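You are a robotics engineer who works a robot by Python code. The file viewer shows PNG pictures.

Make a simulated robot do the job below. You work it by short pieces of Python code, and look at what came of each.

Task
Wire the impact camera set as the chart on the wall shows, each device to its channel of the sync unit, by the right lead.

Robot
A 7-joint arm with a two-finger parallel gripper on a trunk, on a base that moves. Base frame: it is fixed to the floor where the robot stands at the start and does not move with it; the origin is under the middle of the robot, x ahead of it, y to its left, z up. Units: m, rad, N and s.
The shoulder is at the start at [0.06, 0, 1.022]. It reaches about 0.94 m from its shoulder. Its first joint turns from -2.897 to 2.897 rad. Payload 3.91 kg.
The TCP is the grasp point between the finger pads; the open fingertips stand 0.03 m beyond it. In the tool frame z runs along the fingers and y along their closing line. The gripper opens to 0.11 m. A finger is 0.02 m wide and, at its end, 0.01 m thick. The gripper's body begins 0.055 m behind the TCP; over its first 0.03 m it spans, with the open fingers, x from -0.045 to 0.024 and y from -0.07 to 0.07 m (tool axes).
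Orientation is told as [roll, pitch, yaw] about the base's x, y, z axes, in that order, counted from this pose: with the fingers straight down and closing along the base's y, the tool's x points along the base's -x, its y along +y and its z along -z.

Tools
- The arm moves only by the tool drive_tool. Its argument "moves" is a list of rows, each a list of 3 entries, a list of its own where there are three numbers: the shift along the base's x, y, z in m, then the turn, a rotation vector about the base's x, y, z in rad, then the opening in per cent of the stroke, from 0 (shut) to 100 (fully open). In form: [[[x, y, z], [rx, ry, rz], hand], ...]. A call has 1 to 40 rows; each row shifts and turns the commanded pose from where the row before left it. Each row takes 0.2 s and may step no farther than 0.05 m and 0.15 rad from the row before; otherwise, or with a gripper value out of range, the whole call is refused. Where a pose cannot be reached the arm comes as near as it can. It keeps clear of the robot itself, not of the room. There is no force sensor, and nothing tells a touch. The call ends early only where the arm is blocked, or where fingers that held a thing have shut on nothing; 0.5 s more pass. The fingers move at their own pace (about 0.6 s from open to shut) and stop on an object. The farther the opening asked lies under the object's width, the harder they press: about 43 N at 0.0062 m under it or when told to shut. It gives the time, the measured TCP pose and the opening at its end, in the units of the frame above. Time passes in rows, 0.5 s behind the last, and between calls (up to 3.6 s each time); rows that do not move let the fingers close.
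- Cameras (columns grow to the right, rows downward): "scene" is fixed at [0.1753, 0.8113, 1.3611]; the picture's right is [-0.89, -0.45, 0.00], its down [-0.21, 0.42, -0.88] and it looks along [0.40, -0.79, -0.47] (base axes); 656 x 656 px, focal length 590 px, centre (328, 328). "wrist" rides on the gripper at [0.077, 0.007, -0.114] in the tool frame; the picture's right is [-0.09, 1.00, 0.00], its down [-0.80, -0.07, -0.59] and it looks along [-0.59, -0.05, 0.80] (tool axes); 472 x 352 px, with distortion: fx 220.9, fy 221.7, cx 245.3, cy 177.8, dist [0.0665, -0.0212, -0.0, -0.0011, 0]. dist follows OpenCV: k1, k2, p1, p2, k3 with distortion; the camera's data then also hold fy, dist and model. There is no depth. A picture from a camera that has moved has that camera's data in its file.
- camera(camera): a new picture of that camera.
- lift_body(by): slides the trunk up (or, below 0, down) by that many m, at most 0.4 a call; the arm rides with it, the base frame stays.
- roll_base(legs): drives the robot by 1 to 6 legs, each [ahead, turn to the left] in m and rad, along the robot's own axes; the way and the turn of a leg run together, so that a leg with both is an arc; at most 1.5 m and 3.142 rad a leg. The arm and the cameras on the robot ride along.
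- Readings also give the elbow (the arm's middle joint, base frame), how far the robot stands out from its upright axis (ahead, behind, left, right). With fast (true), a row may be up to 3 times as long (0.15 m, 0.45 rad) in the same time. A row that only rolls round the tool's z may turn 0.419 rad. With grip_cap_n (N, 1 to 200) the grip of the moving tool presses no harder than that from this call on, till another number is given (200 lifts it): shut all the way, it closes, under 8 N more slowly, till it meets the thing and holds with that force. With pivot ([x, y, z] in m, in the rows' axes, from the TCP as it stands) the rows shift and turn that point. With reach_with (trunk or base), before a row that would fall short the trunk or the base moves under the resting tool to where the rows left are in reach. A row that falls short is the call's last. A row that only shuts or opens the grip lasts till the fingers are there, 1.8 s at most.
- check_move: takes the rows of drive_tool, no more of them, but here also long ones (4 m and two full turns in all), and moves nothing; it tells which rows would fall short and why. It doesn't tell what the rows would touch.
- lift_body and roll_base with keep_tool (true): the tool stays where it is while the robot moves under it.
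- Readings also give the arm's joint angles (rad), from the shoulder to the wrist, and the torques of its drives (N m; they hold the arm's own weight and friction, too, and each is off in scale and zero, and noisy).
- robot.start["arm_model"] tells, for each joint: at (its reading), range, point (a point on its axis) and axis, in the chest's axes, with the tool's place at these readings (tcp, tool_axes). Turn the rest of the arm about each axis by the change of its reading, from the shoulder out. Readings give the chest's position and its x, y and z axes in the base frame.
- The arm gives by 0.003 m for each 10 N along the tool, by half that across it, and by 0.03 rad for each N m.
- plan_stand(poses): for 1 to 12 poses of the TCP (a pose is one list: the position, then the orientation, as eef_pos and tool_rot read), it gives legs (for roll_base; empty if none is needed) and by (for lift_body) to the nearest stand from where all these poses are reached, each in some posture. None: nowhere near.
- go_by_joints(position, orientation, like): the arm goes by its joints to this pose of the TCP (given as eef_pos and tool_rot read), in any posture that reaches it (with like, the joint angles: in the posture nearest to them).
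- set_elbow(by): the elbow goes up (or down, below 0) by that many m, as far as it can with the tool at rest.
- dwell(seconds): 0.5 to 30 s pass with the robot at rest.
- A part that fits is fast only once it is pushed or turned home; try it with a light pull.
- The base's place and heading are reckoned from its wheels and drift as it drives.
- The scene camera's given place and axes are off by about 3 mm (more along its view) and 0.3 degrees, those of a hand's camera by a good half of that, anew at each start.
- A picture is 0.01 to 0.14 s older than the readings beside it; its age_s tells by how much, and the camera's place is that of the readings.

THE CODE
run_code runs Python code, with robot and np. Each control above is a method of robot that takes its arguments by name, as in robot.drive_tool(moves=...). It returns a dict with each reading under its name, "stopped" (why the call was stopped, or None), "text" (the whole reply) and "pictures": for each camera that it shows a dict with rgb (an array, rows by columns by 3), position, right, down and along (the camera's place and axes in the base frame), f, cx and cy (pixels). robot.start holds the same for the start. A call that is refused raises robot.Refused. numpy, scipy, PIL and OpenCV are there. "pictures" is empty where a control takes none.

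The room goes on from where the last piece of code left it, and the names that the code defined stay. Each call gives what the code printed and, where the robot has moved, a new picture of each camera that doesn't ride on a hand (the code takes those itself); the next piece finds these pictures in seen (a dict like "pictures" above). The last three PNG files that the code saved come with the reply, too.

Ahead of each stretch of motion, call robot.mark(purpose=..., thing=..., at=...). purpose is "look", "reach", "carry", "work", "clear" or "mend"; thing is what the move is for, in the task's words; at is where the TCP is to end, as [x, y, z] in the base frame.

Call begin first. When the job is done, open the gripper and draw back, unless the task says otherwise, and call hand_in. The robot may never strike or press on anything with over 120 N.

Request:
begin()

```text
The code runs in /workdir/runs/start0.
t: 0.0
eef_pos: [0.2653, -0.2305, 1.1453]
tool_rot: [0.0, 0.0, 0.0]
finger_gap: 0.1099
joint angles: [0.419, -0.218, -0.354, 2.026, -0.079, 1.321, -0.747]
joint torques: [-0.03, -4.92, 0.56, -6.98, -0.04, 0.06, 0.03]
elbow: [0.0111, 0.0094, 1.3981]
trunk travel left (down, up): [-0.467, 0.143]
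robot x, y, heading: [0.0011, 0.001, 0.002]
stands out: [0.319, 0.25, 0.258, 0.301]
chest position: [-0.0001, -0.0006, 1.0213]
chest axes: [[1.0, 0.0, 0.0], [0.0, 1.0, 0.0], [0.0, 0.0, 1.0]]
at 0 s; pictures: scene
```

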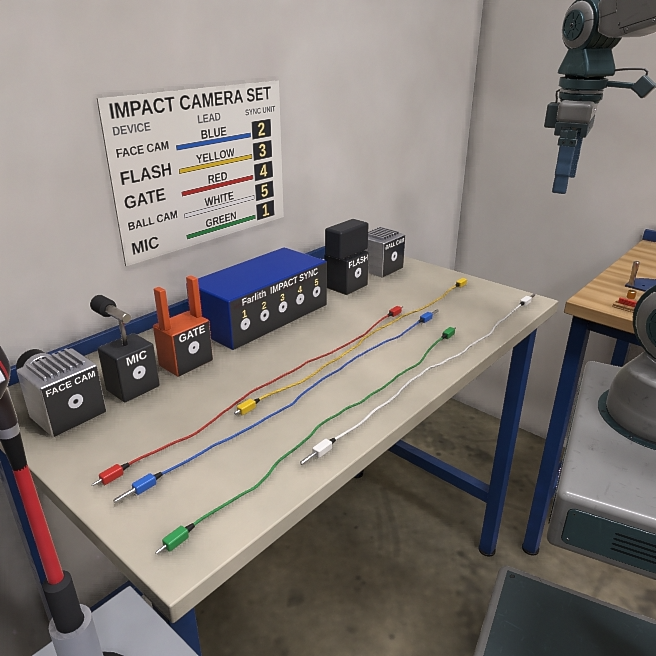

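```python
import cv2, json
from PIL import Image
print(robot.start.keys())
for k,v in robot.start.items():
    if k not in('pictures',): print(k, v)
s=robot.camera(camera='scene'); w=robot.camera(camera='wrist')
print(s['text']); print(w['text'])
S=s['pictures']['scene']; W=w['pictures']['wrist']
print({k:v for k,v in S.items() if k!='rgb'}); print({k:v for k,v in W.items() if k!='rgb'})
Image.fromarray(S['rgb']).resize((1968,1968),Image.LANCZOS).save('s0.png')
Image.fromarray(W['rgb']).resize((1416,1056),Image.LANCZOS).save('w0.png')
```

```text
dict_keys(['stopped', 'text', 't', 'eef_pos', 'tool_rot', 'finger_gap', 'joint angles', 'joint torques', 'elbow', 'trunk travel left (down, up)', 'robot x, y, heading', 'stands out', 'chest position', 'chest axes', 'pictures', 'arm_model'])
stopped None
text t: 0.0
eef_pos: [0.2653, -0.2305, 1.1453]
tool_rot: [0.0, 0.0, 0.0]
finger_gap: 0.1099
joint angles: [0.419, -0.218, -0.354, 2.026, -0.079, 1.321, -0.747]
joint torques: [-0.03, -4.92, 0.56, -6.98, -0.04, 0.06, 0.03]
elbow: [0.0111, 0.0094, 1.3981]
trunk travel left (down, up): [-0.467, 0.143]
robot x, y, heading: [0.0011, 0.001, 0.002]
stands out: [0.319, 0.25, 0.258, 0.301]
chest position: [-0.0001, -0.0006, 1.0213]
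chest axes: [[1.0, 0.0, 0.0], [0.0, 1.0, 0.0], [0.0, 0.0, 1.0]]
t 0.0
eef_pos [0.2653, -0.2305, 1.1453]
tool_rot [0.0, 0.0, 0.0]
finger_gap 0.1099
joint angles [0.419, -0.218, -0.354, 2.026, -0.079, 1.321, -0.747]
joint torques [-0.03, -4.92, 0.56, -6.98, -0.04, 0.06, 0.03]
elbow [0.0111, 0.0094, 1.3981]
trunk travel left (down, up) [-0.467, 0.143]
robot x, y, heading [0.0011, 0.001, 0.002]
stands out [0.319, 0.25, 0.258, 0.301]
chest position [-0.0001, -0.0006, 1.0213]
chest axes [[1.0, 0.0, 0.0], [0.0, 1.0, 0.0], [0.0, 0.0, 1.0]]
arm_model {'at': [0.4194, -0.21904, -0.35448, 2.02703, -0.07784, 1.32104, -0.74683], 'range': [[-2.86234, 2.86234], [-1.46608, 2.05949], [-2.56563, 2.56563], [0.03491, 2.56563], [-2.86234, 2.86234], [-2.00713, 2.00713], [-3.00197, 3.00197]], 'point': [[0.06, 0.0, -0.1599], [0.06, 0.0, 0.0001], [0.0374, 0.0101, 0.1113], [0.0109, 0.0075, 0.3787], [0.0954, -0.0747, 0.3875], [0.2646, -0.2314, 0.3287], [0.2646, -0.2314, 0.2587]], 'axis': [[0.0, 0.0, -1.0], [0.4072, 0.9133, 0.0], [-0.1984, 0.0884, 0.9761], [0.6914, 0.7185, 0.0754], [0.711, -0.6582, -0.2472], [0.6793, 0.7338, 0.0001], [0.0, 0.0001, -1.0]], 'slides': [False, False, False, False, False, False, False], 'tcp': [0.2646, -0.2313, 0.1237], 'tool_axes': [[-1.0, 0.0001, 0.0], [0.0001, 1.0, 0.0001], [0.0, 0.0001, -1.0]]}
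taken
taken
{'position': array([0.1753, 0.8113, 1.3611]), 'right': array([-0.8938, -0.4485,  0.    ]), 'down': array([-0.2092,  0.4168, -0.8846]), 'along': array([ 0.3968, -0.7906, -0.4664]), 'f': 590.2, 'cx': 328.0, 'cy': 328.0, 'age_s': 0.023}
{'position': array([ 0.1879, -0.2257,  1.2601]), 'right': array([8.820e-02, 9.961e-01, 7.000e-04]), 'down': array([ 0.8004, -0.0712,  0.5952]), 'along': array([ 0.593 , -0.052 , -0.8036]), 'f': 220.9, 'cx': 245.3, 'cy': 177.8, 'fy': 221.7, 'dist': array([ 0.0665, -0.0212, -0.    , -0.0011,  0.    ]), 'model': 'radial', 'age_s': 0.036}
at 0 s; pictures: s0.png, w0.png
```

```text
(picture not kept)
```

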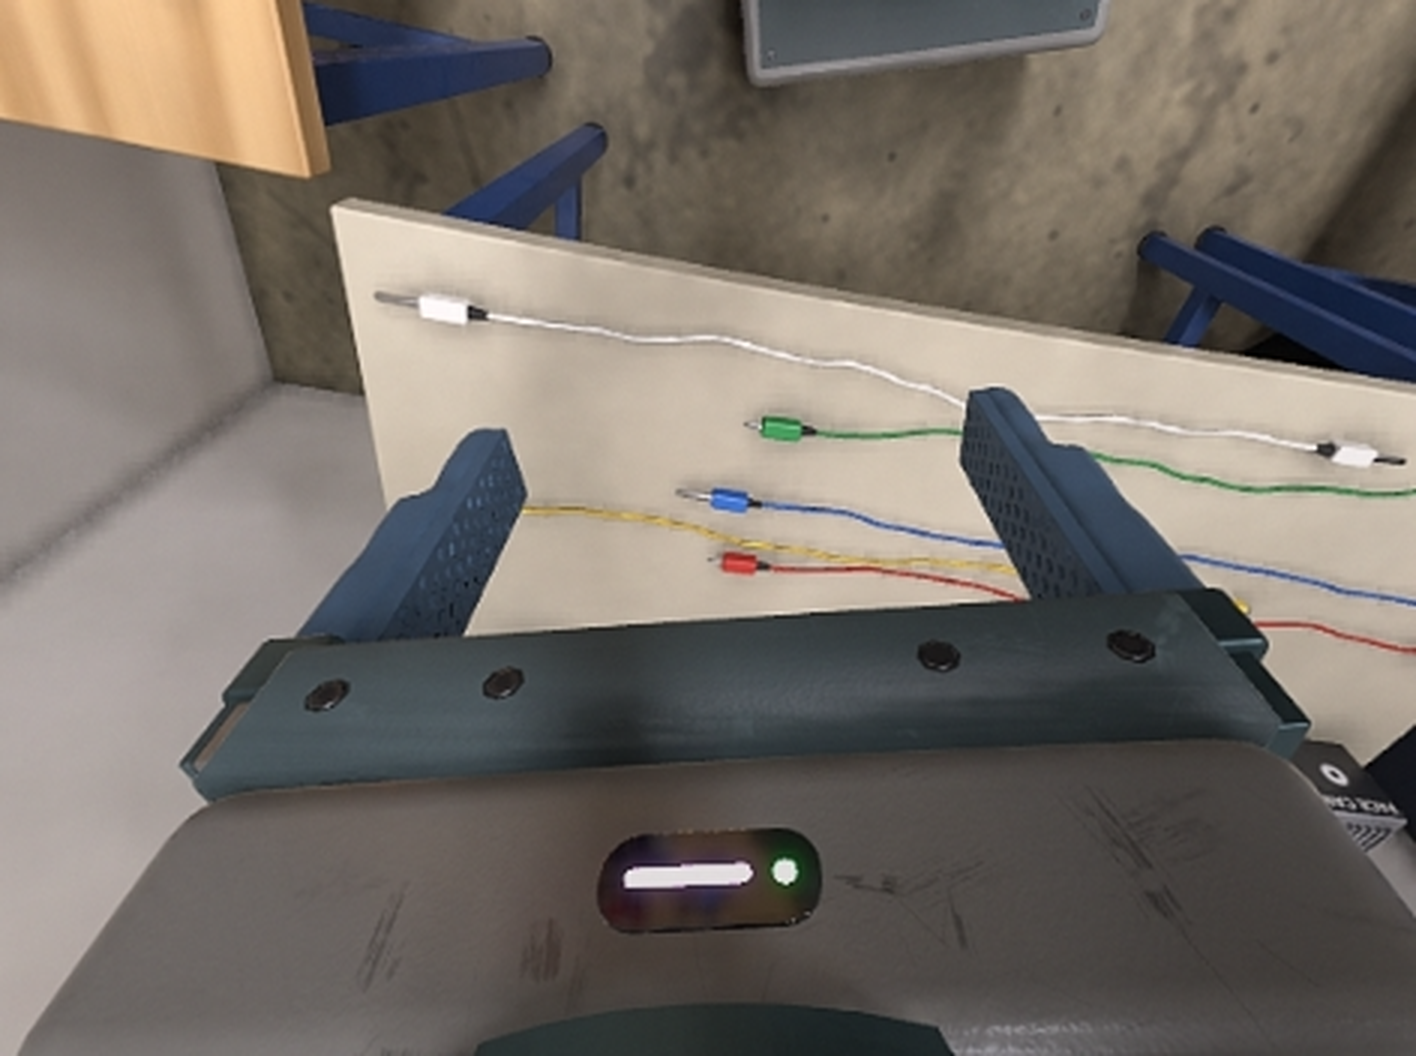

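```python
from scipy.spatial.transform import Rotation as Rot
def ray(P,u,v):
    fx=P['f']; fy=P.get('fy',fx)
    if 'dist' in P:
        K=np.array([[fx,0,P['cx']],[0,fy,P['cy']],[0,0,1]])
        x,y=cv2.undistortPointsIter(np.array([[[u,v]]],float),K,np.array(P['dist'],float),None,None,(3,50,1e-9))[0,0]
    else:
        x=(u-P['cx'])/fx; y=(v-P['cy'])/fy
    d=x*np.array(P['right'])+y*np.array(P['down'])+np.array(P['along'])
    return np.array(P['position'],float), d/np.linalg.norm(d)
def proj(P,X):
    X=np.atleast_2d(np.array(X,float))-np.array(P['position'])
    z=X@np.array(P['along']); x=X@np.array(P['right'])/z; y=X@np.array(P['down'])/z
    if 'dist' in P:
        k1,k2,p1,p2,k3=P['dist']; r2=x*x+y*y; c=1+k1*r2+k2*r2*r2+k3*r2**3
        x,y=x*c+2*p1*x*y+p2*(r2+2*x*x), y*c+p1*(r2+2*y*y)+2*p2*x*y
    return np.squeeze(np.stack([P['f']*x+P['cx'],P.get('fy',P['f'])*y+P['cy']],-1))
def tri(obs):
    A=np.zeros((3,3));b=np.zeros(3);rs=[]
    for P,u,v in obs:
        o,d=ray(P,u,v); M=np.eye(3)-np.outer(d,d); A+=M; b+=M@o; rs.append((o,M))
    X=np.linalg.solve(A,b)
    return X,[round(float(np.linalg.norm(M@(X-o))),4) for o,M in rs]
def onz(P,u,v,z):
    o,d=ray(P,u,v); return o+d*(z-o[2])/d[2]
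def onplane(P,u,v,p0,n):
    o,d=ray(P,u,v); return o+d*((np.array(p0)-o)@n)/(d@n)
def crop(P,u0,v0,u1,v1,k,name,pts=None,grid=10):
    im=P['rgb'][v0:v1,u0:u1]
    im=cv2.resize(im,None,fx=k,fy=k,interpolation=cv2.INTER_CUBIC).copy()
    for u in range((u0//grid+1)*grid,u1,grid):
        x=int((u-u0+.5)*k); cv2.line(im,(x,0),(x,8),(255,0,255),1); cv2.putText(im,str(u),(x-12,20),0,0.4,(255,0,255),1)
    for v in range((v0//grid+1)*grid,v1,grid):
        y=int((v-v0+.5)*k); cv2.line(im,(0,y),(8,y),(255,0,255),1); cv2.putText(im,str(v),(10,y+4),0,0.4,(255,0,255),1)
    if pts is not None:
        for p in np.atleast_2d(pts):
            cv2.drawMarker(im,(int((p[0]-u0+.5)*k),int((p[1]-v0+.5)*k)),(0,255,255),cv2.MARKER_CROSS,9,1)
    if name: Image.fromarray(im).save(name)
    return im
np.set_printoptions(precision=4,suppress=True)
pairs={'whiteR':((1549,884),(443,309)),'greenR':((1323,978),(781,429)),'blueR':((1256,935),(729,499)),'redR':((1165,916),(739,563)),'whiteL':((950,1317),(1354,456)),'corner':((1643,886),(333,209)),'facecam':((222,1181),(1334,774))}
for k,(a,b) in pairs.items():
    print(k,tri([(S,a[0]/3-.33,a[1]/3-.33),(W,b[0]/3-.33,b[1]/3-.33)]))
# average several scene frames
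fr=[robot.camera(camera='scene')['pictures']['scene']['rgb'].astype(float) for i in range(6)]
print(np.std(fr,0).mean())
S0=dict(S); S0['rgb']=np.mean(fr,0).round().astype(np.uint8)
crop(S0,10,260,230,450,7,'a.png'); crop(S0,200,210,420,360,7,'b.png'); crop(S0,80,390,350,570,6,'c.png');
```

```text
whiteR (array([ 0.326 , -0.4303,  0.8187]), [0.0106, 0.0106])
greenR (array([ 0.4319, -0.2131,  0.8164]), [0.0094, 0.0094])
blueR (array([ 0.4936, -0.2585,  0.8133]), [0.01, 0.01])
redR (array([ 0.561 , -0.2562,  0.8137]), [0.01, 0.01])
whiteL (array([0.491 , 0.2099, 0.8172]), [0.0061, 0.0061])
corner (array([ 0.2651, -0.476 ,  0.8124]), [0.0105, 0.0105])
facecam (array([0.8484, 0.3199, 0.8519]), [0.0069, 0.0069])
0.6627478498987308
at 0 s; pictures: a.png, b.png, c.png
```

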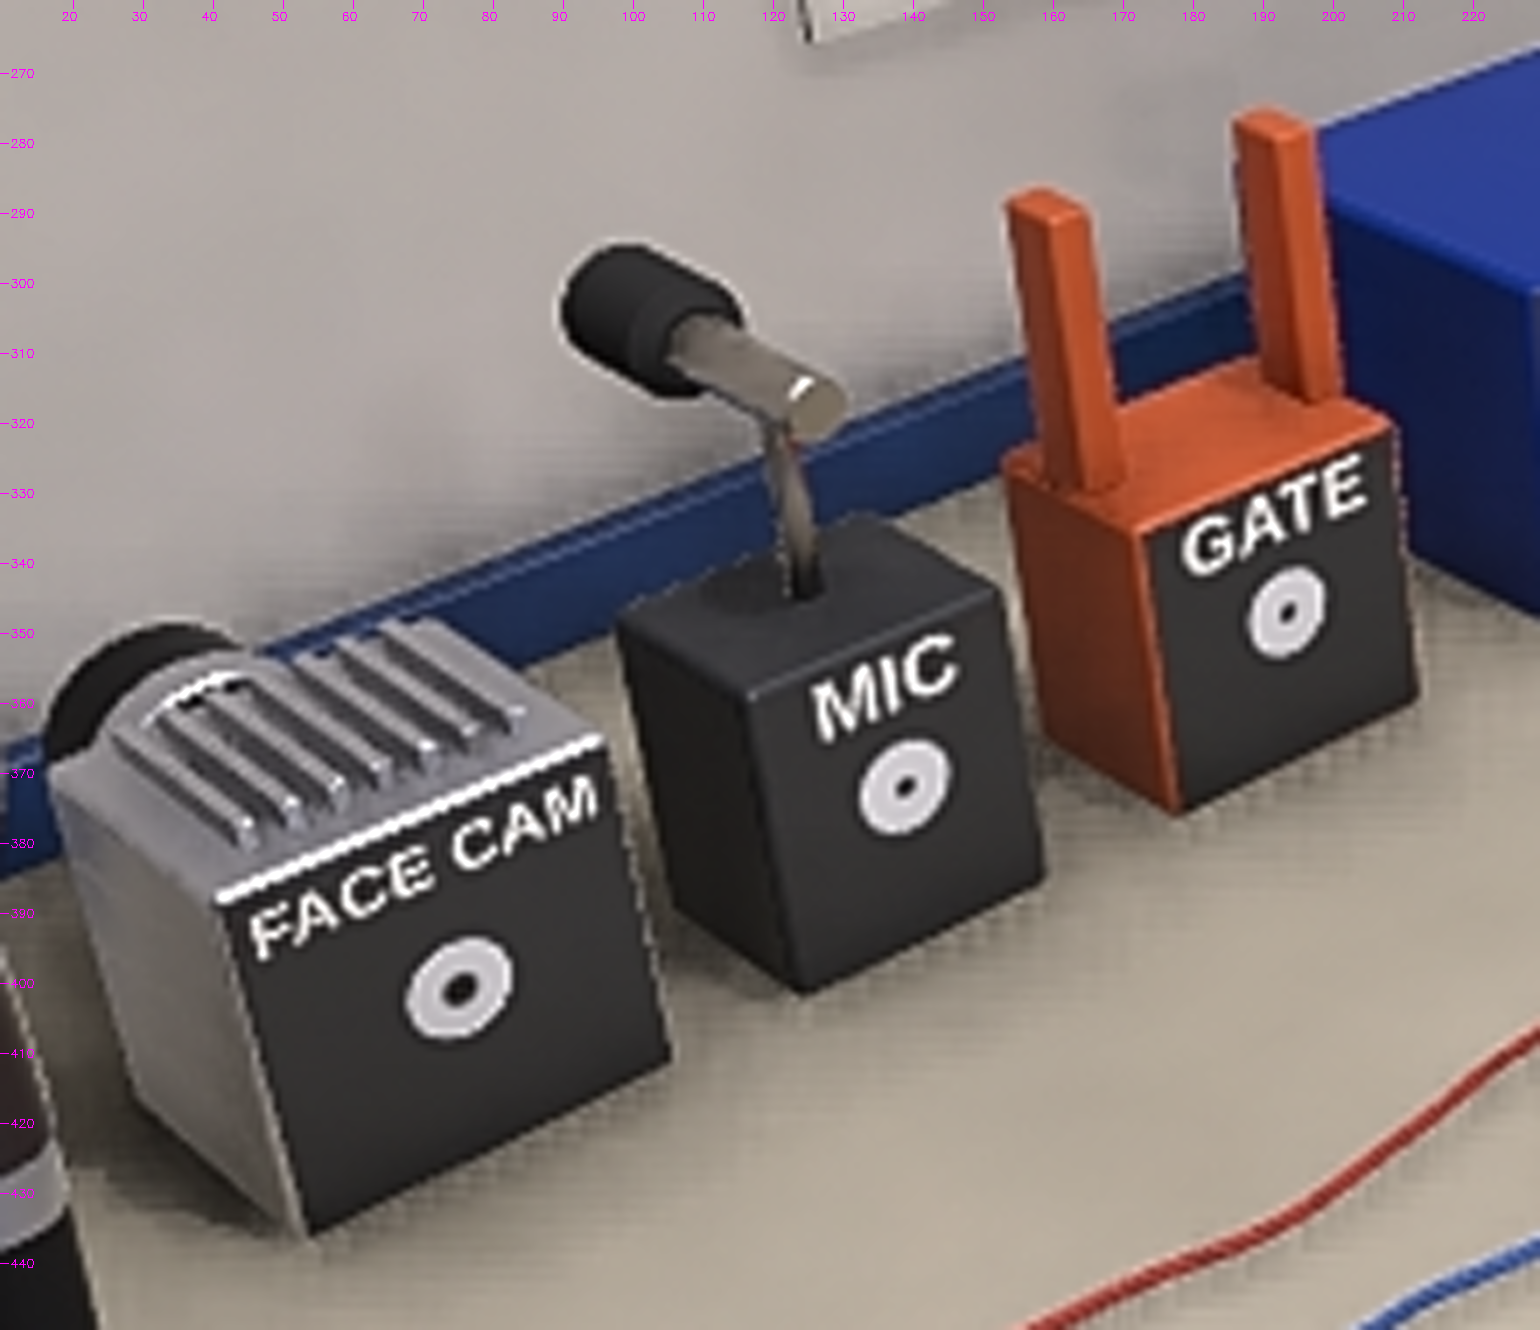

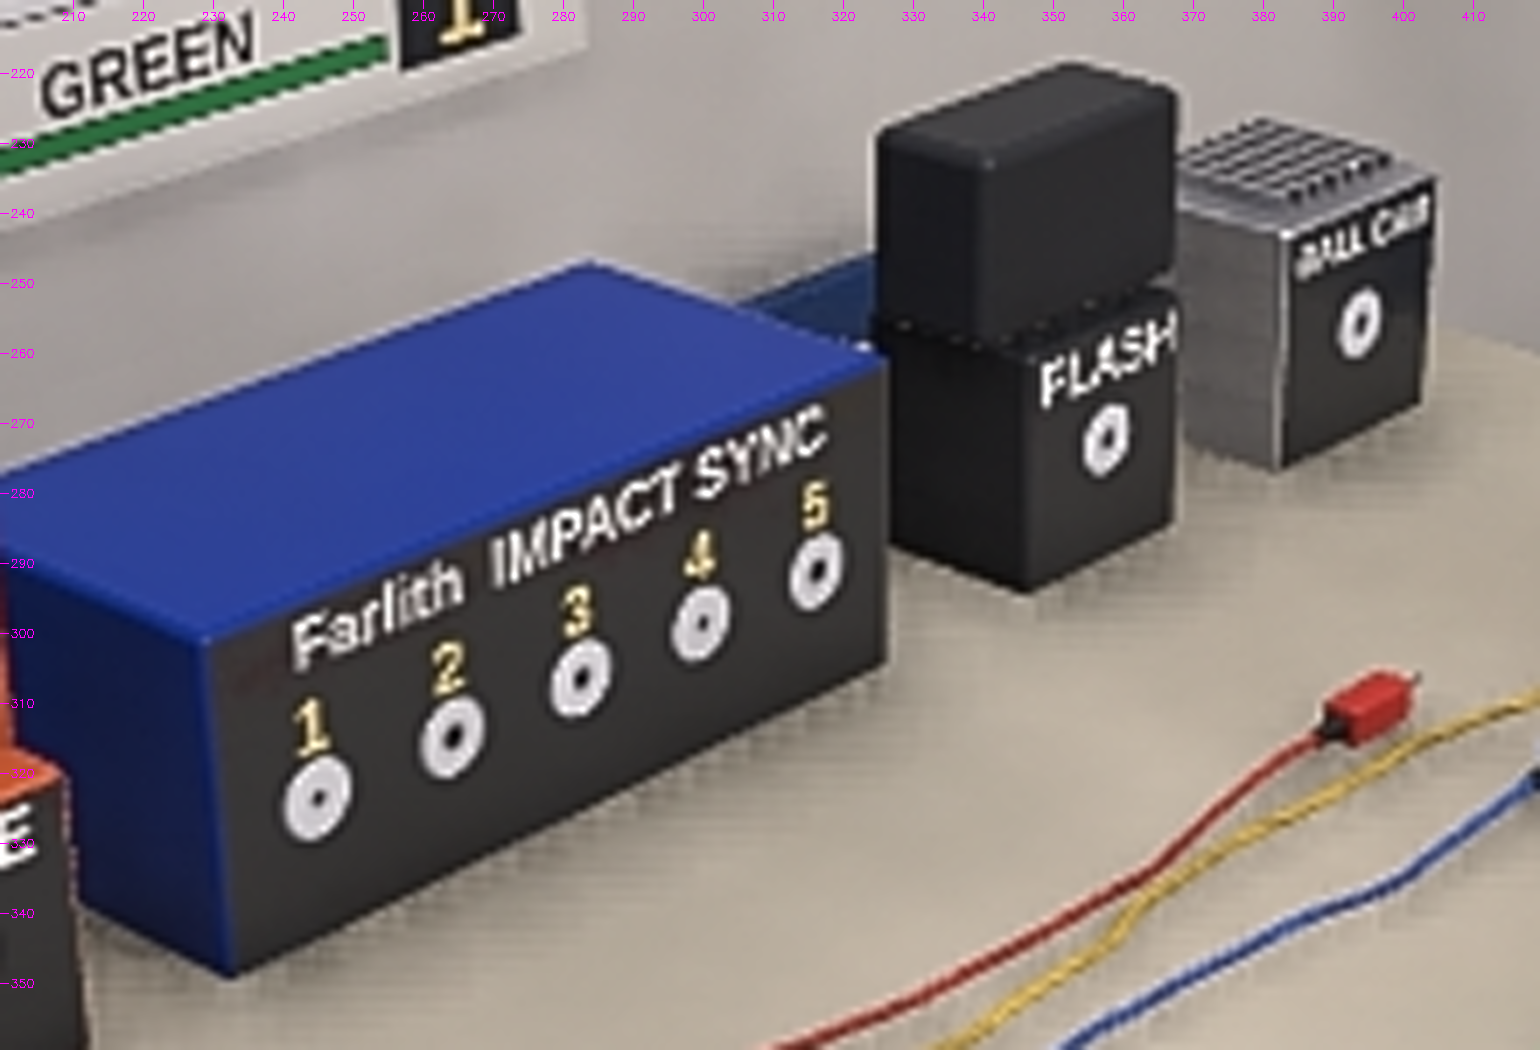

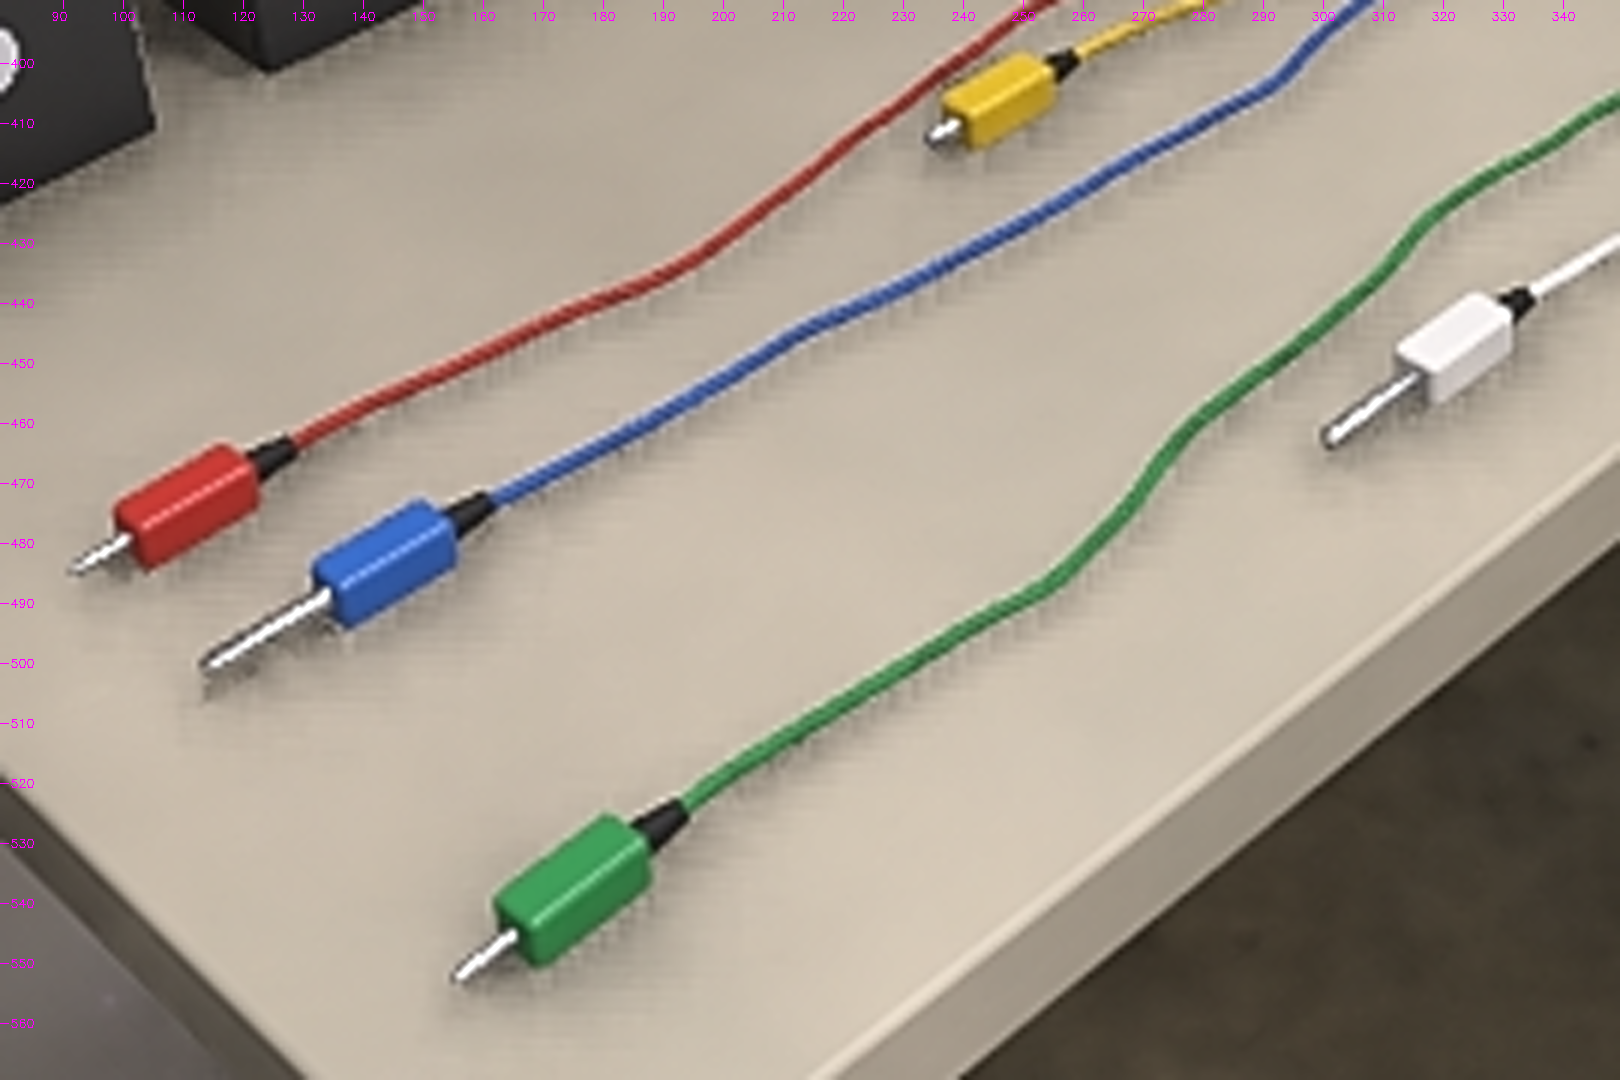

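```python
zt=0.808
def A(x,y): return (10+x/7-.5,260+y/7-.5)
def B(x,y): return (200+x/7-.5,210+y/7-.5)
def C(x,y): return (80+x/6-.5,390+y/6-.5)
def F3(x,y): return (x/3-.5,y/3-.5)
dev={'face':(A(308,1238),A(672,1056),[A(459,987)]),'mic':(A(805,996),A(1046,877),[A(905,787)]),'gate':(A(1180,815),A(1419,695),[A(1287,611)]),
 'sync':(B(232,978),B(887,661),[B(318,797),B(453,736),B(581,678),B(701,623),B(816,570)]),'flash':(B(1028,594),B(1175,523),[B(1107,439)]),'ball':(B(1280,470),B(1421,403),[B(1360,323)])}
for k,(a,b,ss) in dev.items():
    a=onz(S,*a,zt); b=onz(S,*b,zt); d=(a-b)/np.linalg.norm(a-b); n=np.array([d[1],-d[0],0])
    print(k,a,b,np.linalg.norm(a-b),np.degrees(np.arctan2(n[1],n[0])),[onplane(S,*s,a,n) for s in ss])
c1=onz(S,*F3(505,1788),zt);c2=onz(S,*F3(1643,886),zt);print(c1,c2,np.linalg.norm(c1-c2),np.degrees(np.arctan2(*(c1-c2)[1::-1])))
for k,p in {'redL':(327,1396),'blueL':(425,1424),'greenL':(517,1585),'yelL':(725,1198),'whiteL':(950,1317),'redR':(1165,916),'blueR':(1256,935),'greenR':(1323,978),'yelR':(1359,832),'whiteR':(1549,884)}.items():
    print(k,onz(S,*F3(*p),zt+.007))
def topview(P,z,name,x0=0.2,x1=1.0,y0=-0.62,y1=0.6,k=1300):
    xs=np.arange(x1,x0,-1/k); ys=np.arange(y1,y0,-1/k)
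    X,Y=np.meshgrid(xs,ys,indexing='ij')
    uv=proj(P,np.stack([X.ravel(),Y.ravel(),np.full(X.size,z)],1)).reshape(X.shape+(2,)).astype(np.float32)
    im=cv2.remap(P['rgb'],uv[...,0],uv[...,1],cv2.INTER_CUBIC)
    for x in np.arange(np.ceil(x0*10)/10,x1,.1):
        for y in np.arange(np.ceil(y0*10)/10,y1,.1):
            p=(int((y1-y)*k),int((x1-x)*k)); cv2.drawMarker(im,p,(255,0,255),0,6,1); cv2.putText(im,f'{x:.1f},{y:.1f}',(p[0]+3,p[1]-3),0,.35,(255,0,255),1)
    if name: Image.fromarray(im).save(name)
    return im
topview(S0,zt+.005,'a.png'); crop(S0,380,260,560,360,9,'b.png'); crop(S0,520,40,656,210,8,'c.png');
```

```text
face [0.8562 0.3667 0.808 ] [0.836 0.283 0.808] 0.08605547850713469 -13.587519549033583 [array([0.846 , 0.3246, 0.8496])]
mic [0.826  0.2516 0.808 ] [0.8098 0.1875 0.808 ] 0.06614515782107726 -14.16125335973844 [array([0.8178, 0.2189, 0.849 ])]
gate [0.7989 0.1507 0.808 ] [0.7809 0.0765 0.808 ] 0.0763252219256671 -13.623620500169329 [array([0.7898, 0.113 , 0.8495])]
sync [0.7678 0.0307 0.808 ] [ 0.6998 -0.225   0.808 ] 0.26453334965465414 -14.906208685654189 [array([ 0.759 , -0.0023,  0.8495]), array([ 0.7463, -0.0502,  0.8494]), array([ 0.7335, -0.0982,  0.8494]), array([ 0.7208, -0.1458,  0.8495]), array([ 0.708 , -0.194 ,  0.8498])]
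flash [ 0.6818 -0.2901  0.808 ] [ 0.6621 -0.3637  0.808 ] 0.07627795762350952 -14.979467616819047 [array([ 0.6718, -0.3275,  0.8498])]
ball [ 0.6478 -0.4218  0.808 ] [ 0.6259 -0.5015  0.808 ] 0.08265675329824095 -15.369213323234732 [array([ 0.6365, -0.4627,  0.8497])]
[0.5226 0.5052 0.808 ] [ 0.277  -0.4903  0.808 ] 1.0253208187549374 76.14599152506007
redL [0.7289 0.3826 0.815 ]
blueL [0.6756 0.3768 0.815 ]
greenL [0.5763 0.4328 0.815 ]
yelL [0.6552 0.1679 0.815 ]
whiteL [0.4998 0.2034 0.815 ]
redR [ 0.573  -0.2671  0.815 ]
blueR [ 0.5048 -0.2669  0.815 ]
greenR [ 0.4436 -0.2249  0.815 ]
yelR [ 0.4925 -0.4798  0.815 ]
whiteR [ 0.3386 -0.4462  0.815 ]
at 0 s; pictures: a.png, b.png, c.png
```

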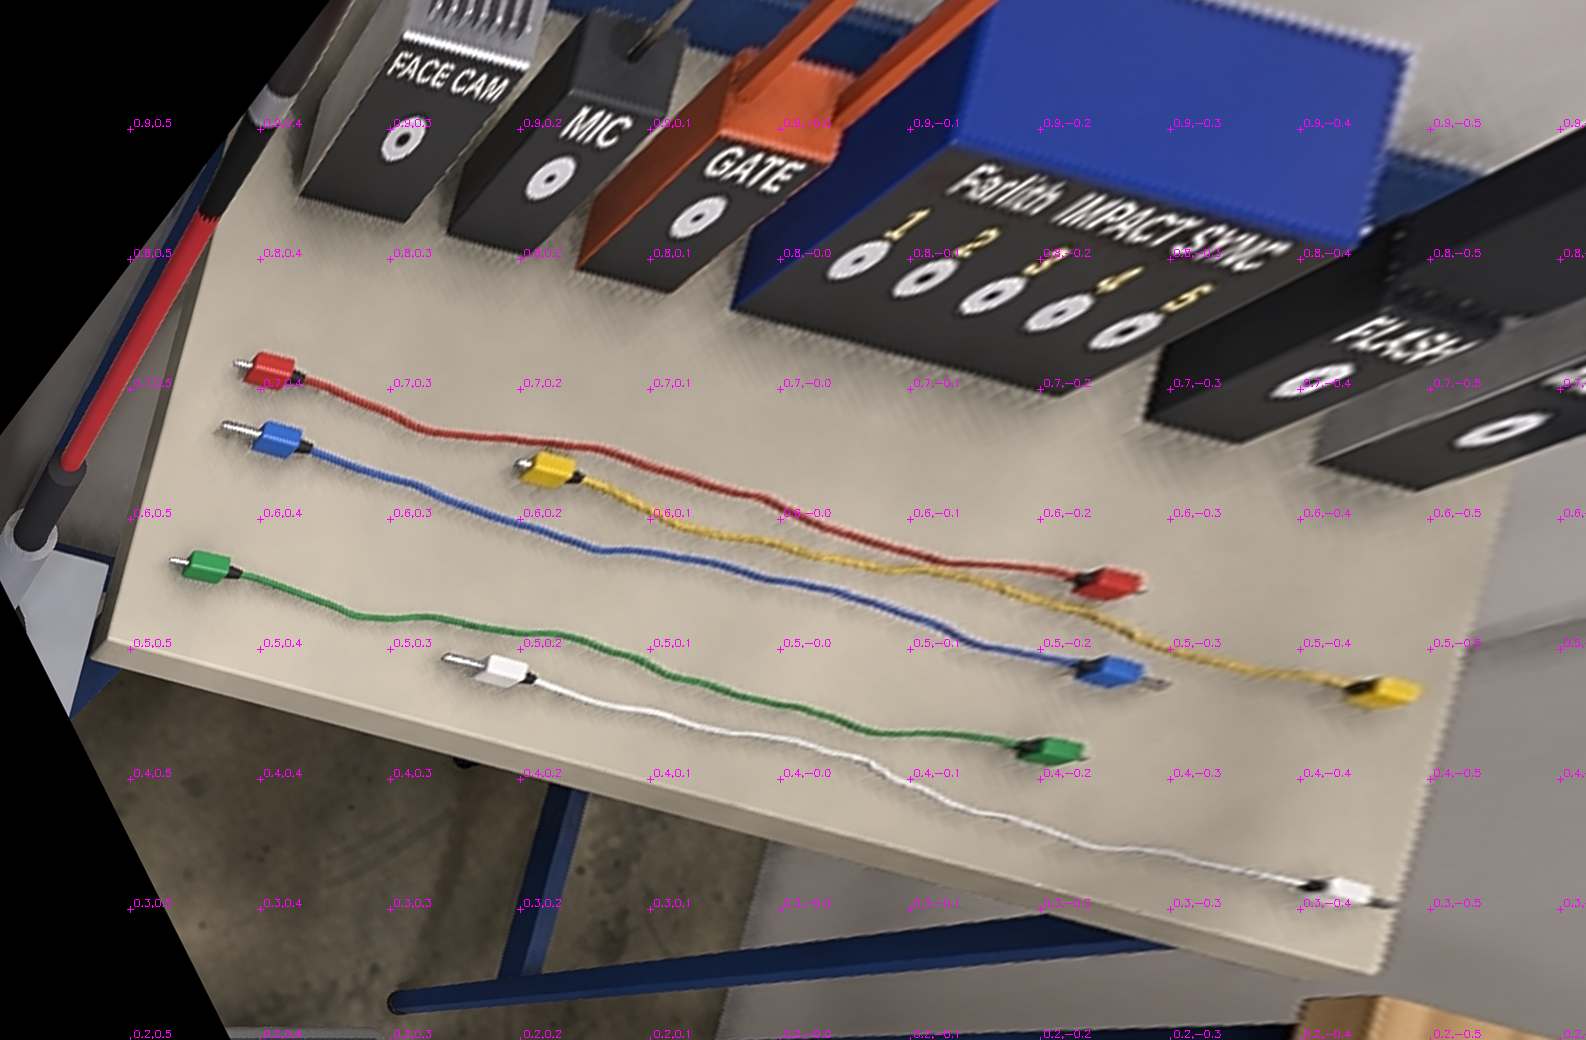

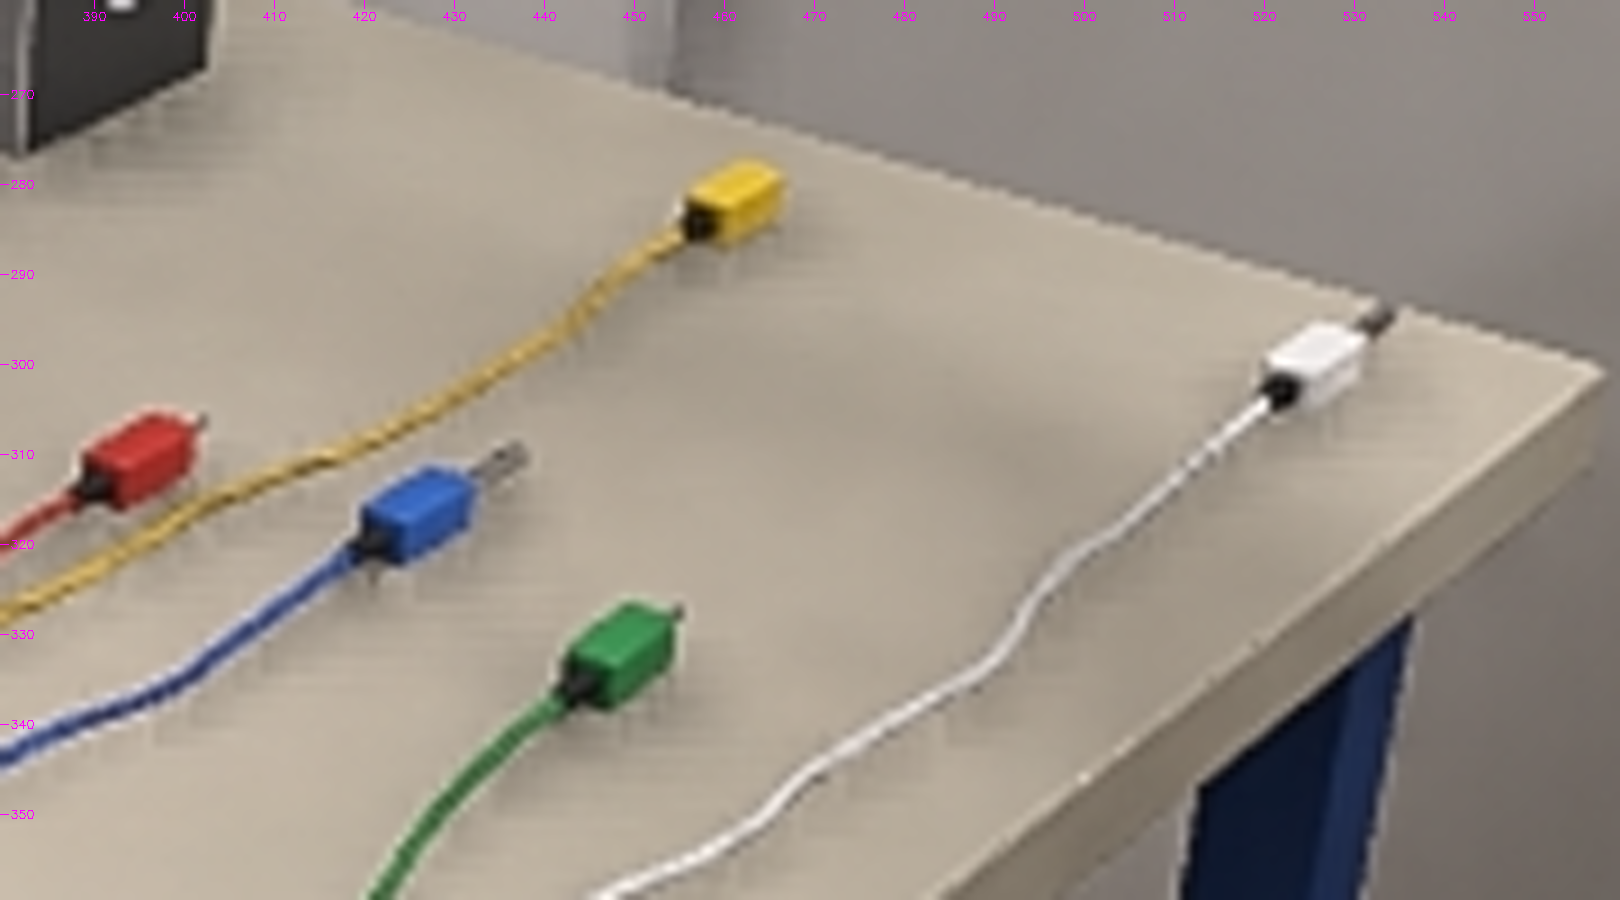

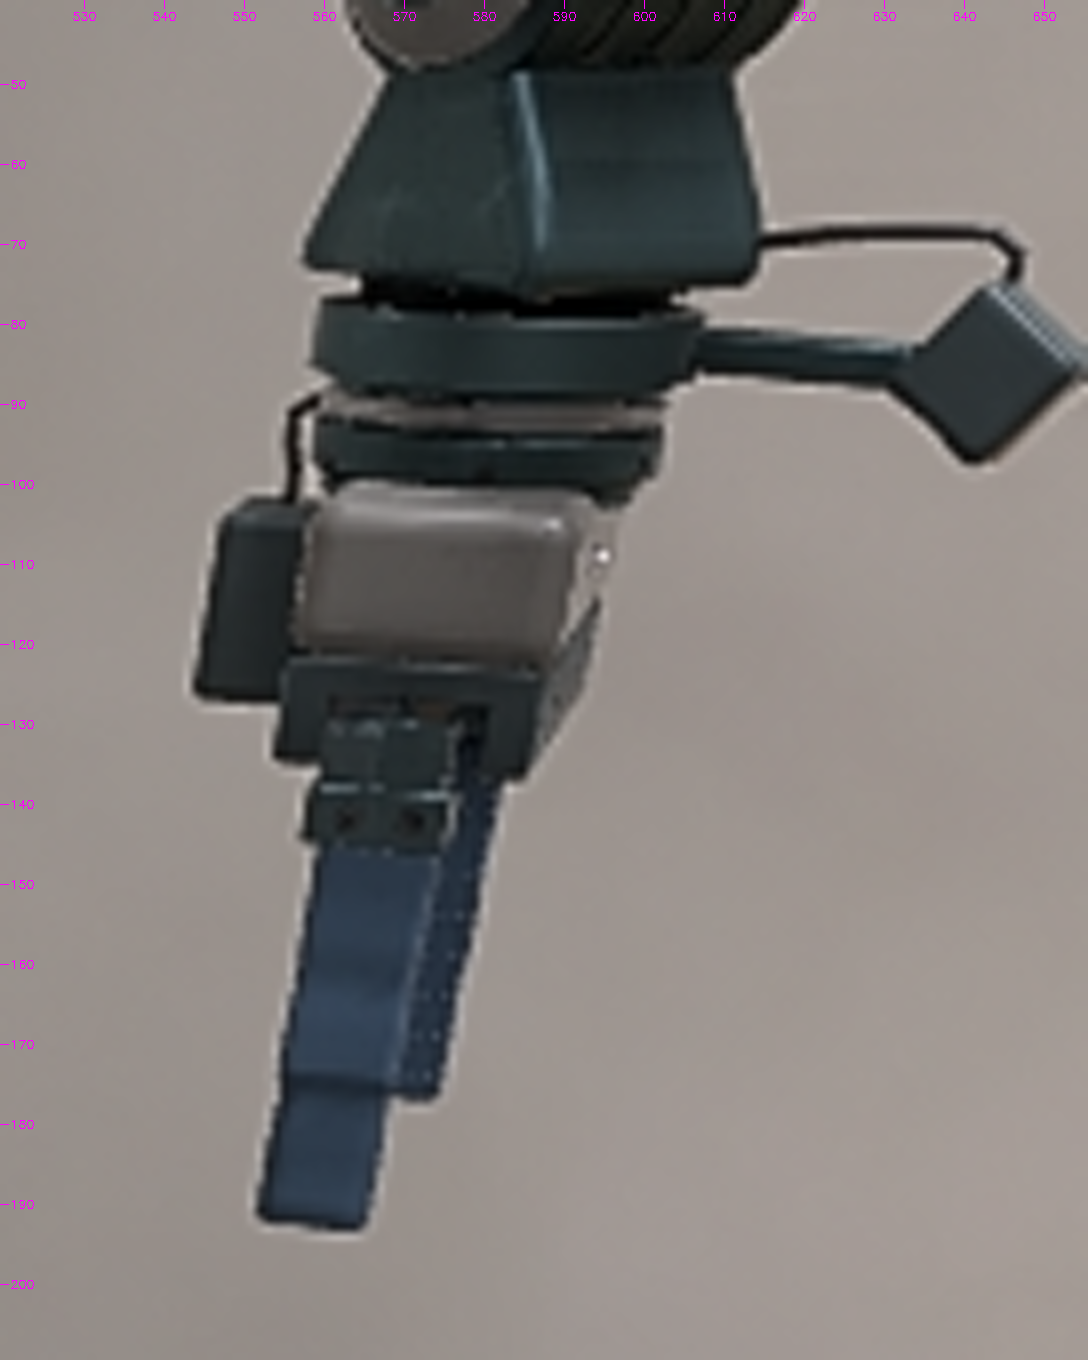

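```python
R0=np.diag([-1.,1,-1])
def Rtool(rpy): return Rot.from_euler('xyz',rpy).as_matrix()@R0
def rpy_of(R): return Rot.from_matrix(R@R0.T).as_euler('xyz')
def Ryt(yaw,tilt): return Rtool([0,-tilt,yaw])
def shot(cam,n=4):
    ps=[robot.camera(camera=cam)['pictures'][cam] for i in range(n)]
    P=dict(ps[-1]); P['flt']=np.mean([p['rgb'].astype(np.float32) for p in ps],0); P['rgb']=P['flt'].round().astype(np.uint8); return P
W0=shot('wrist')
p=np.array(robot.start['eef_pos']);R=Rtool(robot.start['tool_rot'])
tips=np.array([[x,s*y,0.03] for x in(-.01,.01) for y in(.055,.065) for s in(-1,1)])
crop(W0,60,100,440,260,4,'a.png',proj(W0,p+tips@R.T))
crop(S0,535,150,600,205,14,'b.png',proj(S0,p+tips@R.T))
print((W0['position']-p)@R, W0['right']@R, W0['down']@R, W0['along']@R)
yawI=np.radians(-14.9); nI=np.array([np.cos(yawI),np.sin(yawI),0])
sock0={'face':[0.846,0.3246,0.8496],'mic':[0.8178,0.2189,0.849],'gate':[0.7898,0.113,0.8495],'s1':[0.759,-0.0023,0.8495],'s2':[0.7463,-0.0502,0.8494],'s3':[0.7335,-0.0982,0.8494],'s4':[0.7208,-0.1458,0.8495],'s5':[0.708,-0.194,0.8498],'flash':[0.6718,-0.3275,0.8498],'ball':[0.6365,-0.4627,0.8497]}
plug0={'redL':[0.7289,0.3826],'blueL':[0.6756,0.3768],'greenL':[0.5763,0.4328],'yelL':[0.6552,0.1679],'whiteL':[0.4998,0.2034],'redR':[0.573,-0.2671],'blueR':[0.5048,-0.2669],'greenR':[0.4436,-0.2249],'yelR':[0.4925,-0.4798],'whiteR':[0.3386,-0.4462]}
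for th in (20,25,30,35):
    t=np.radians(th);poses=[]
    for k in('face','s3','ball'):
        R=Ryt(yawI,t); poses.append(list(np.array(sock0[k])-nI*.012-R[:,2]*.022)+list(rpy_of(R)))
    for k in('redL','greenL','whiteL','yelR','whiteR','greenR','redR'):
        R=Ryt(yawI+(np.pi/2 if k[-1]=='L' else -np.pi/2),t); poses.append(list(np.array(plug0[k]+[zt+.008])-R[:,2]*.022)+list(rpy_of(R)))
    poses=[[float(x) for x in q] for q in poses]
    print(th,robot.plan_stand(poses=poses)['text'])
    if th==25:
        for q in poses: print(np.round(q,2),robot.plan_stand(poses=[q])['text'])
for z in(0.1,0.15,0.2,0.25): print(z,onz(W0,755/3,85/3,z),onz(W0,1103/3,40/3,z),onz(S0,1485/3,1665/3,z))
print('legs',onz(S0,1435/3,1625/3,0),onz(S0,1563/3,1622/3,0),onz(W0,595/3,135/3,0),onz(W0,540/3,55/3,0),onz(W0,1150/3,243/3,0))
```

```text
[ 0.0774  0.0048 -0.1148] [-0.0882  0.9961 -0.0007] [-0.8004 -0.0712 -0.5952] [-0.593  -0.052   0.8036]
20 legs: [[0.15, 0.0]]
by: 0.0
25 legs: [[0.15, 0.0]]
by: 0.0
[ 0.83  0.33  0.87  0.   -0.44 -0.26] legs: [[0.0, 0.785], [0.2121, 0.0], [0.0, -0.785]]
by: 0.0
[ 0.71 -0.09  0.87  0.   -0.44 -0.26] legs: []
by: 0.0
[ 0.62 -0.46  0.87  0.   -0.44 -0.26] legs: [[0.075, 0.0]]
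by: 0.0
[ 0.73  0.37  0.84  0.   -0.44  1.31] legs: [[0.15, 0.0]]
by: 0.0
[ 0.57  0.42  0.84  0.   -0.44  1.31] legs: [[0.075, 0.0]]
by: 0.0
[ 0.5   0.19  0.84  0.   -0.44  1.31] legs: []
by: 0.0
[ 0.49 -0.47  0.84  0.   -0.44 -1.83] legs: [[0.075, 0.0]]
by: 0.0
[ 0.34 -0.44  0.84  0.   -0.44 -1.83] legs: []
by: 0.0
[ 0.45 -0.22  0.84  0.   -0.44 -1.83] legs: []
by: 0.0
[ 0.58 -0.26  0.84  0.   -0.44 -1.83] legs: []
by: 0.0
30 legs: [[0.0, 0.464], [0.1677, 0.0], [0.0, -0.464]]
by: 0.1
35 legs: [[0.0, 0.464], [0.1677, 0.0], [0.0, -0.464]]
by: 0.1
0.1 [ 0.2548 -0.2031  0.1   ] [0.2524 0.2759 0.1   ] [ 0.2745 -0.3725  0.1   ]
0.15 [ 0.2519 -0.204   0.15  ] [0.2496 0.2542 0.15  ] [ 0.2705 -0.3256  0.15  ]
0.2 [ 0.2491 -0.205   0.2   ] [0.2468 0.2326 0.2   ] [ 0.2666 -0.2786  0.2   ]
0.25 [ 0.2462 -0.206   0.25  ] [0.244 0.211 0.25 ] [ 0.2627 -0.2317  0.25  ]
legs [ 0.3369 -0.4932  0.    ] [ 0.2258 -0.5531  0.    ] [ 0.3038 -0.4629  0.    ] [ 0.1979 -0.5226  0.    ] [0.5542 0.4711 0.    ]
at 0 s; pictures: scene, a.png, b.png
```

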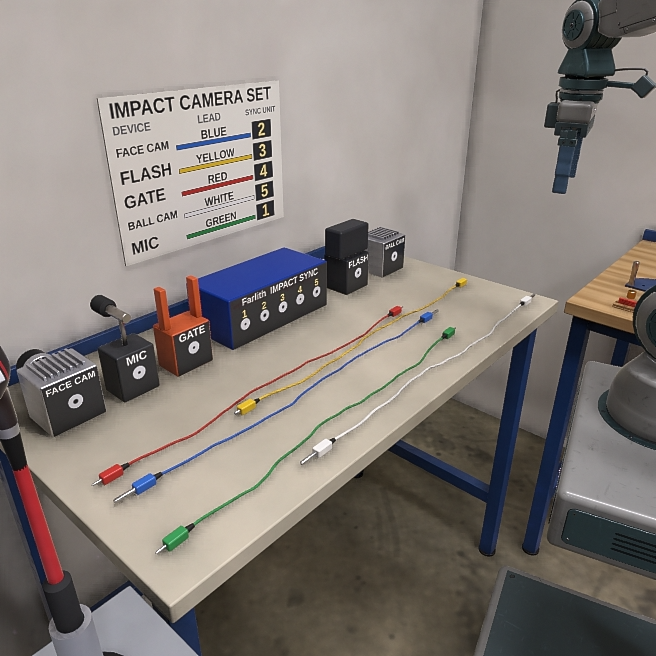

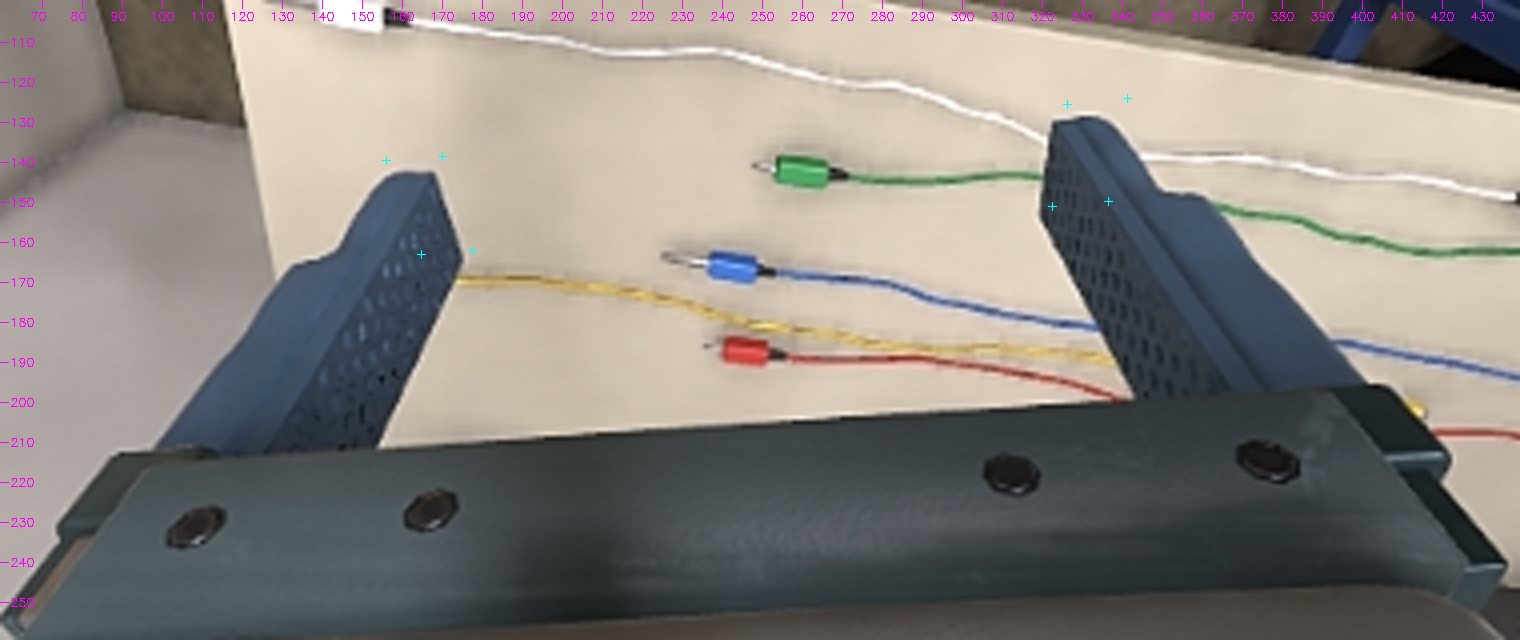

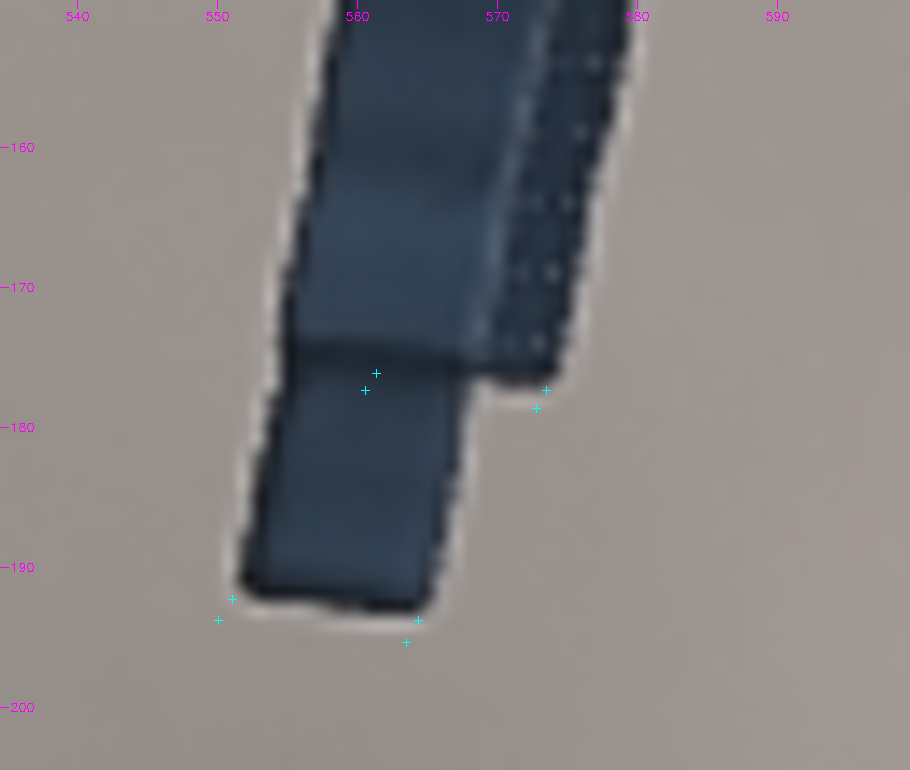

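```python
for z in(0.7,0.74,0.78,0.82): print(z,onz(S0,1725/3,1068/3,z),onz(S0,1640/3,1450/3,z))
for i in range(3): 
    r=robot.camera(camera='wrist'); print(r.keys(), repr(r['pictures']['wrist']['position'].tolist()))
crop(S0,460,200,656,656,4,'a.png');
from scipy.ndimage import map_coordinates, gaussian_filter
def edgeline(P,a,b,w=3,n=40,sign=0):
    g=P['rgb'].astype(float).mean(2); a=np.array(a,float);b=np.array(b,float); d=(b-a)/np.linalg.norm(b-a); nn=np.array([-d[1],d[0]]); pts=[]
    for s in np.linspace(0,1,n):
        c=a+s*(b-a); ts=np.arange(-w,w,.1); q=c+ts[:,None]*nn
        v=map_coordinates(g,[q[:,1],q[:,0]],order=3); gr=np.gradient(v); gr=np.abs(gr) if sign==0 else sign*gr
        pts.append(q[np.argmax(gr)])
    pts=np.array(pts); l=cv2.fitLine(pts.astype(np.float32),cv2.DIST_HUBER,0.3,.001,.001).ravel()
    res=(pts-l[2:])@np.array([-l[1],l[0]])
    e=[l[2:]+l[:2]*((x-l[2:])@l[:2]) for x in(a,b)]
    return e,res
for nm,a,b in [('front',F3(530,1815),F3(1630,920)),('chart top',F3(300,289),F3(810,239)),('chart bot',F3(380,780),F3(825,641)),('rail',F3(100,1066),F3(450,925)),('left',F3(130,1425),F3(490,1778)),('right',F3(1220,764),F3(1630,882))]:
    e,res=edgeline(S0,a,b); d1=ray(S0,*e[0])[1]; d2=ray(S0,*e[1])[1]; n=np.cross(d1,d2); h=np.cross(n,[0,0,1]); print(nm,np.degrees(np.arctan2(h[1],h[0]))%90,np.round(res[::4],1))
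for nm,a,b in [('corner',F3(1423,10),F3(1345,780)),('chart l',F3(287,300),F3(368,775)),('chart r',F3(822,245),F3(834,630)),('leg',F3(1578,1000),F3(1457,1610))]:
    e,res=edgeline(S0,a,b); d1=ray(S0,*e[0])[1]; d2=ray(S0,*e[1])[1]; n=np.cross(d1,d2); n/=np.linalg.norm(n); print(nm,np.degrees(n[2]),np.round(res[::4],1))
```

```text
0.7 [ 0.192  -0.4352  0.7   ] [0.1853 0.0104 0.7   ]
0.74 [ 0.191  -0.3598  0.74  ] [0.1847 0.0589 0.74  ]
0.78 [ 0.19   -0.2844  0.78  ] [0.1841 0.1073 0.78  ]
0.82 [ 0.1889 -0.2089  0.82  ] [0.1835 0.1558 0.82  ]
dict_keys(['stopped', 'text', 'taken', 'pictures']) [0.1879, -0.2257, 1.2601]
dict_keys(['stopped', 'text', 'taken', 'pictures']) [0.1879, -0.2257, 1.2601]
dict_keys(['stopped', 'text', 'taken', 'pictures']) [0.1879, -0.2257, 1.2601]
front 75.39381908338822 [-0.4 -0.3 -0.   0.1  0.2  0.3  0.5  0.3 -0.8 -0.8]
chart top 75.32071112353825 [ 0.1 -0.2  0.4  0.2 -0.1 -0.3 -0.2  0.1 -0.2  0.4]
chart bot 74.82221118184174 [ 1.3 -0.9 -0.8  4.7  0.2  0.1 -0.2  0.1 -0.1  1.7]
rail 77.9397361995206 [-2.9 -0.4 -0.2  0.2  0.3  0.4 -5.  -5.  -5.2  0.8]
left 75.15241590979284 [ 0.1 -0.1 -1.1 -0.  -5.5 -0.  -0.1  0.3  0.1 -0.9]
right 75.25293330403044 [-1.1  0.   0.1  0.1  0.1 -0.  -0.   0.   0.  -0.1]
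corner 0.1162152976445428 [ 0.2 -0.3 -1.4  0.5 -0.4 -1.9  0.8  0.2 -1.2  0.7]
chart l 0.06019194162469601 [-0.1 -0.1  1.5  0.1 -0.  -0.2  0.2  0.1 -0.1 -0.3]
chart r 0.6599598068801524 [-0.7 -4.9 -0.9  0.2  0.2  0.2  0.2 -0.1  0.2 -0.3]
leg 2.265742759658437 [ 0.3  0.9 -4.3 -2.6 -0.8 -0.   0.6  0.4  1.3  0.2]
at 0 s; pictures: a.png
```

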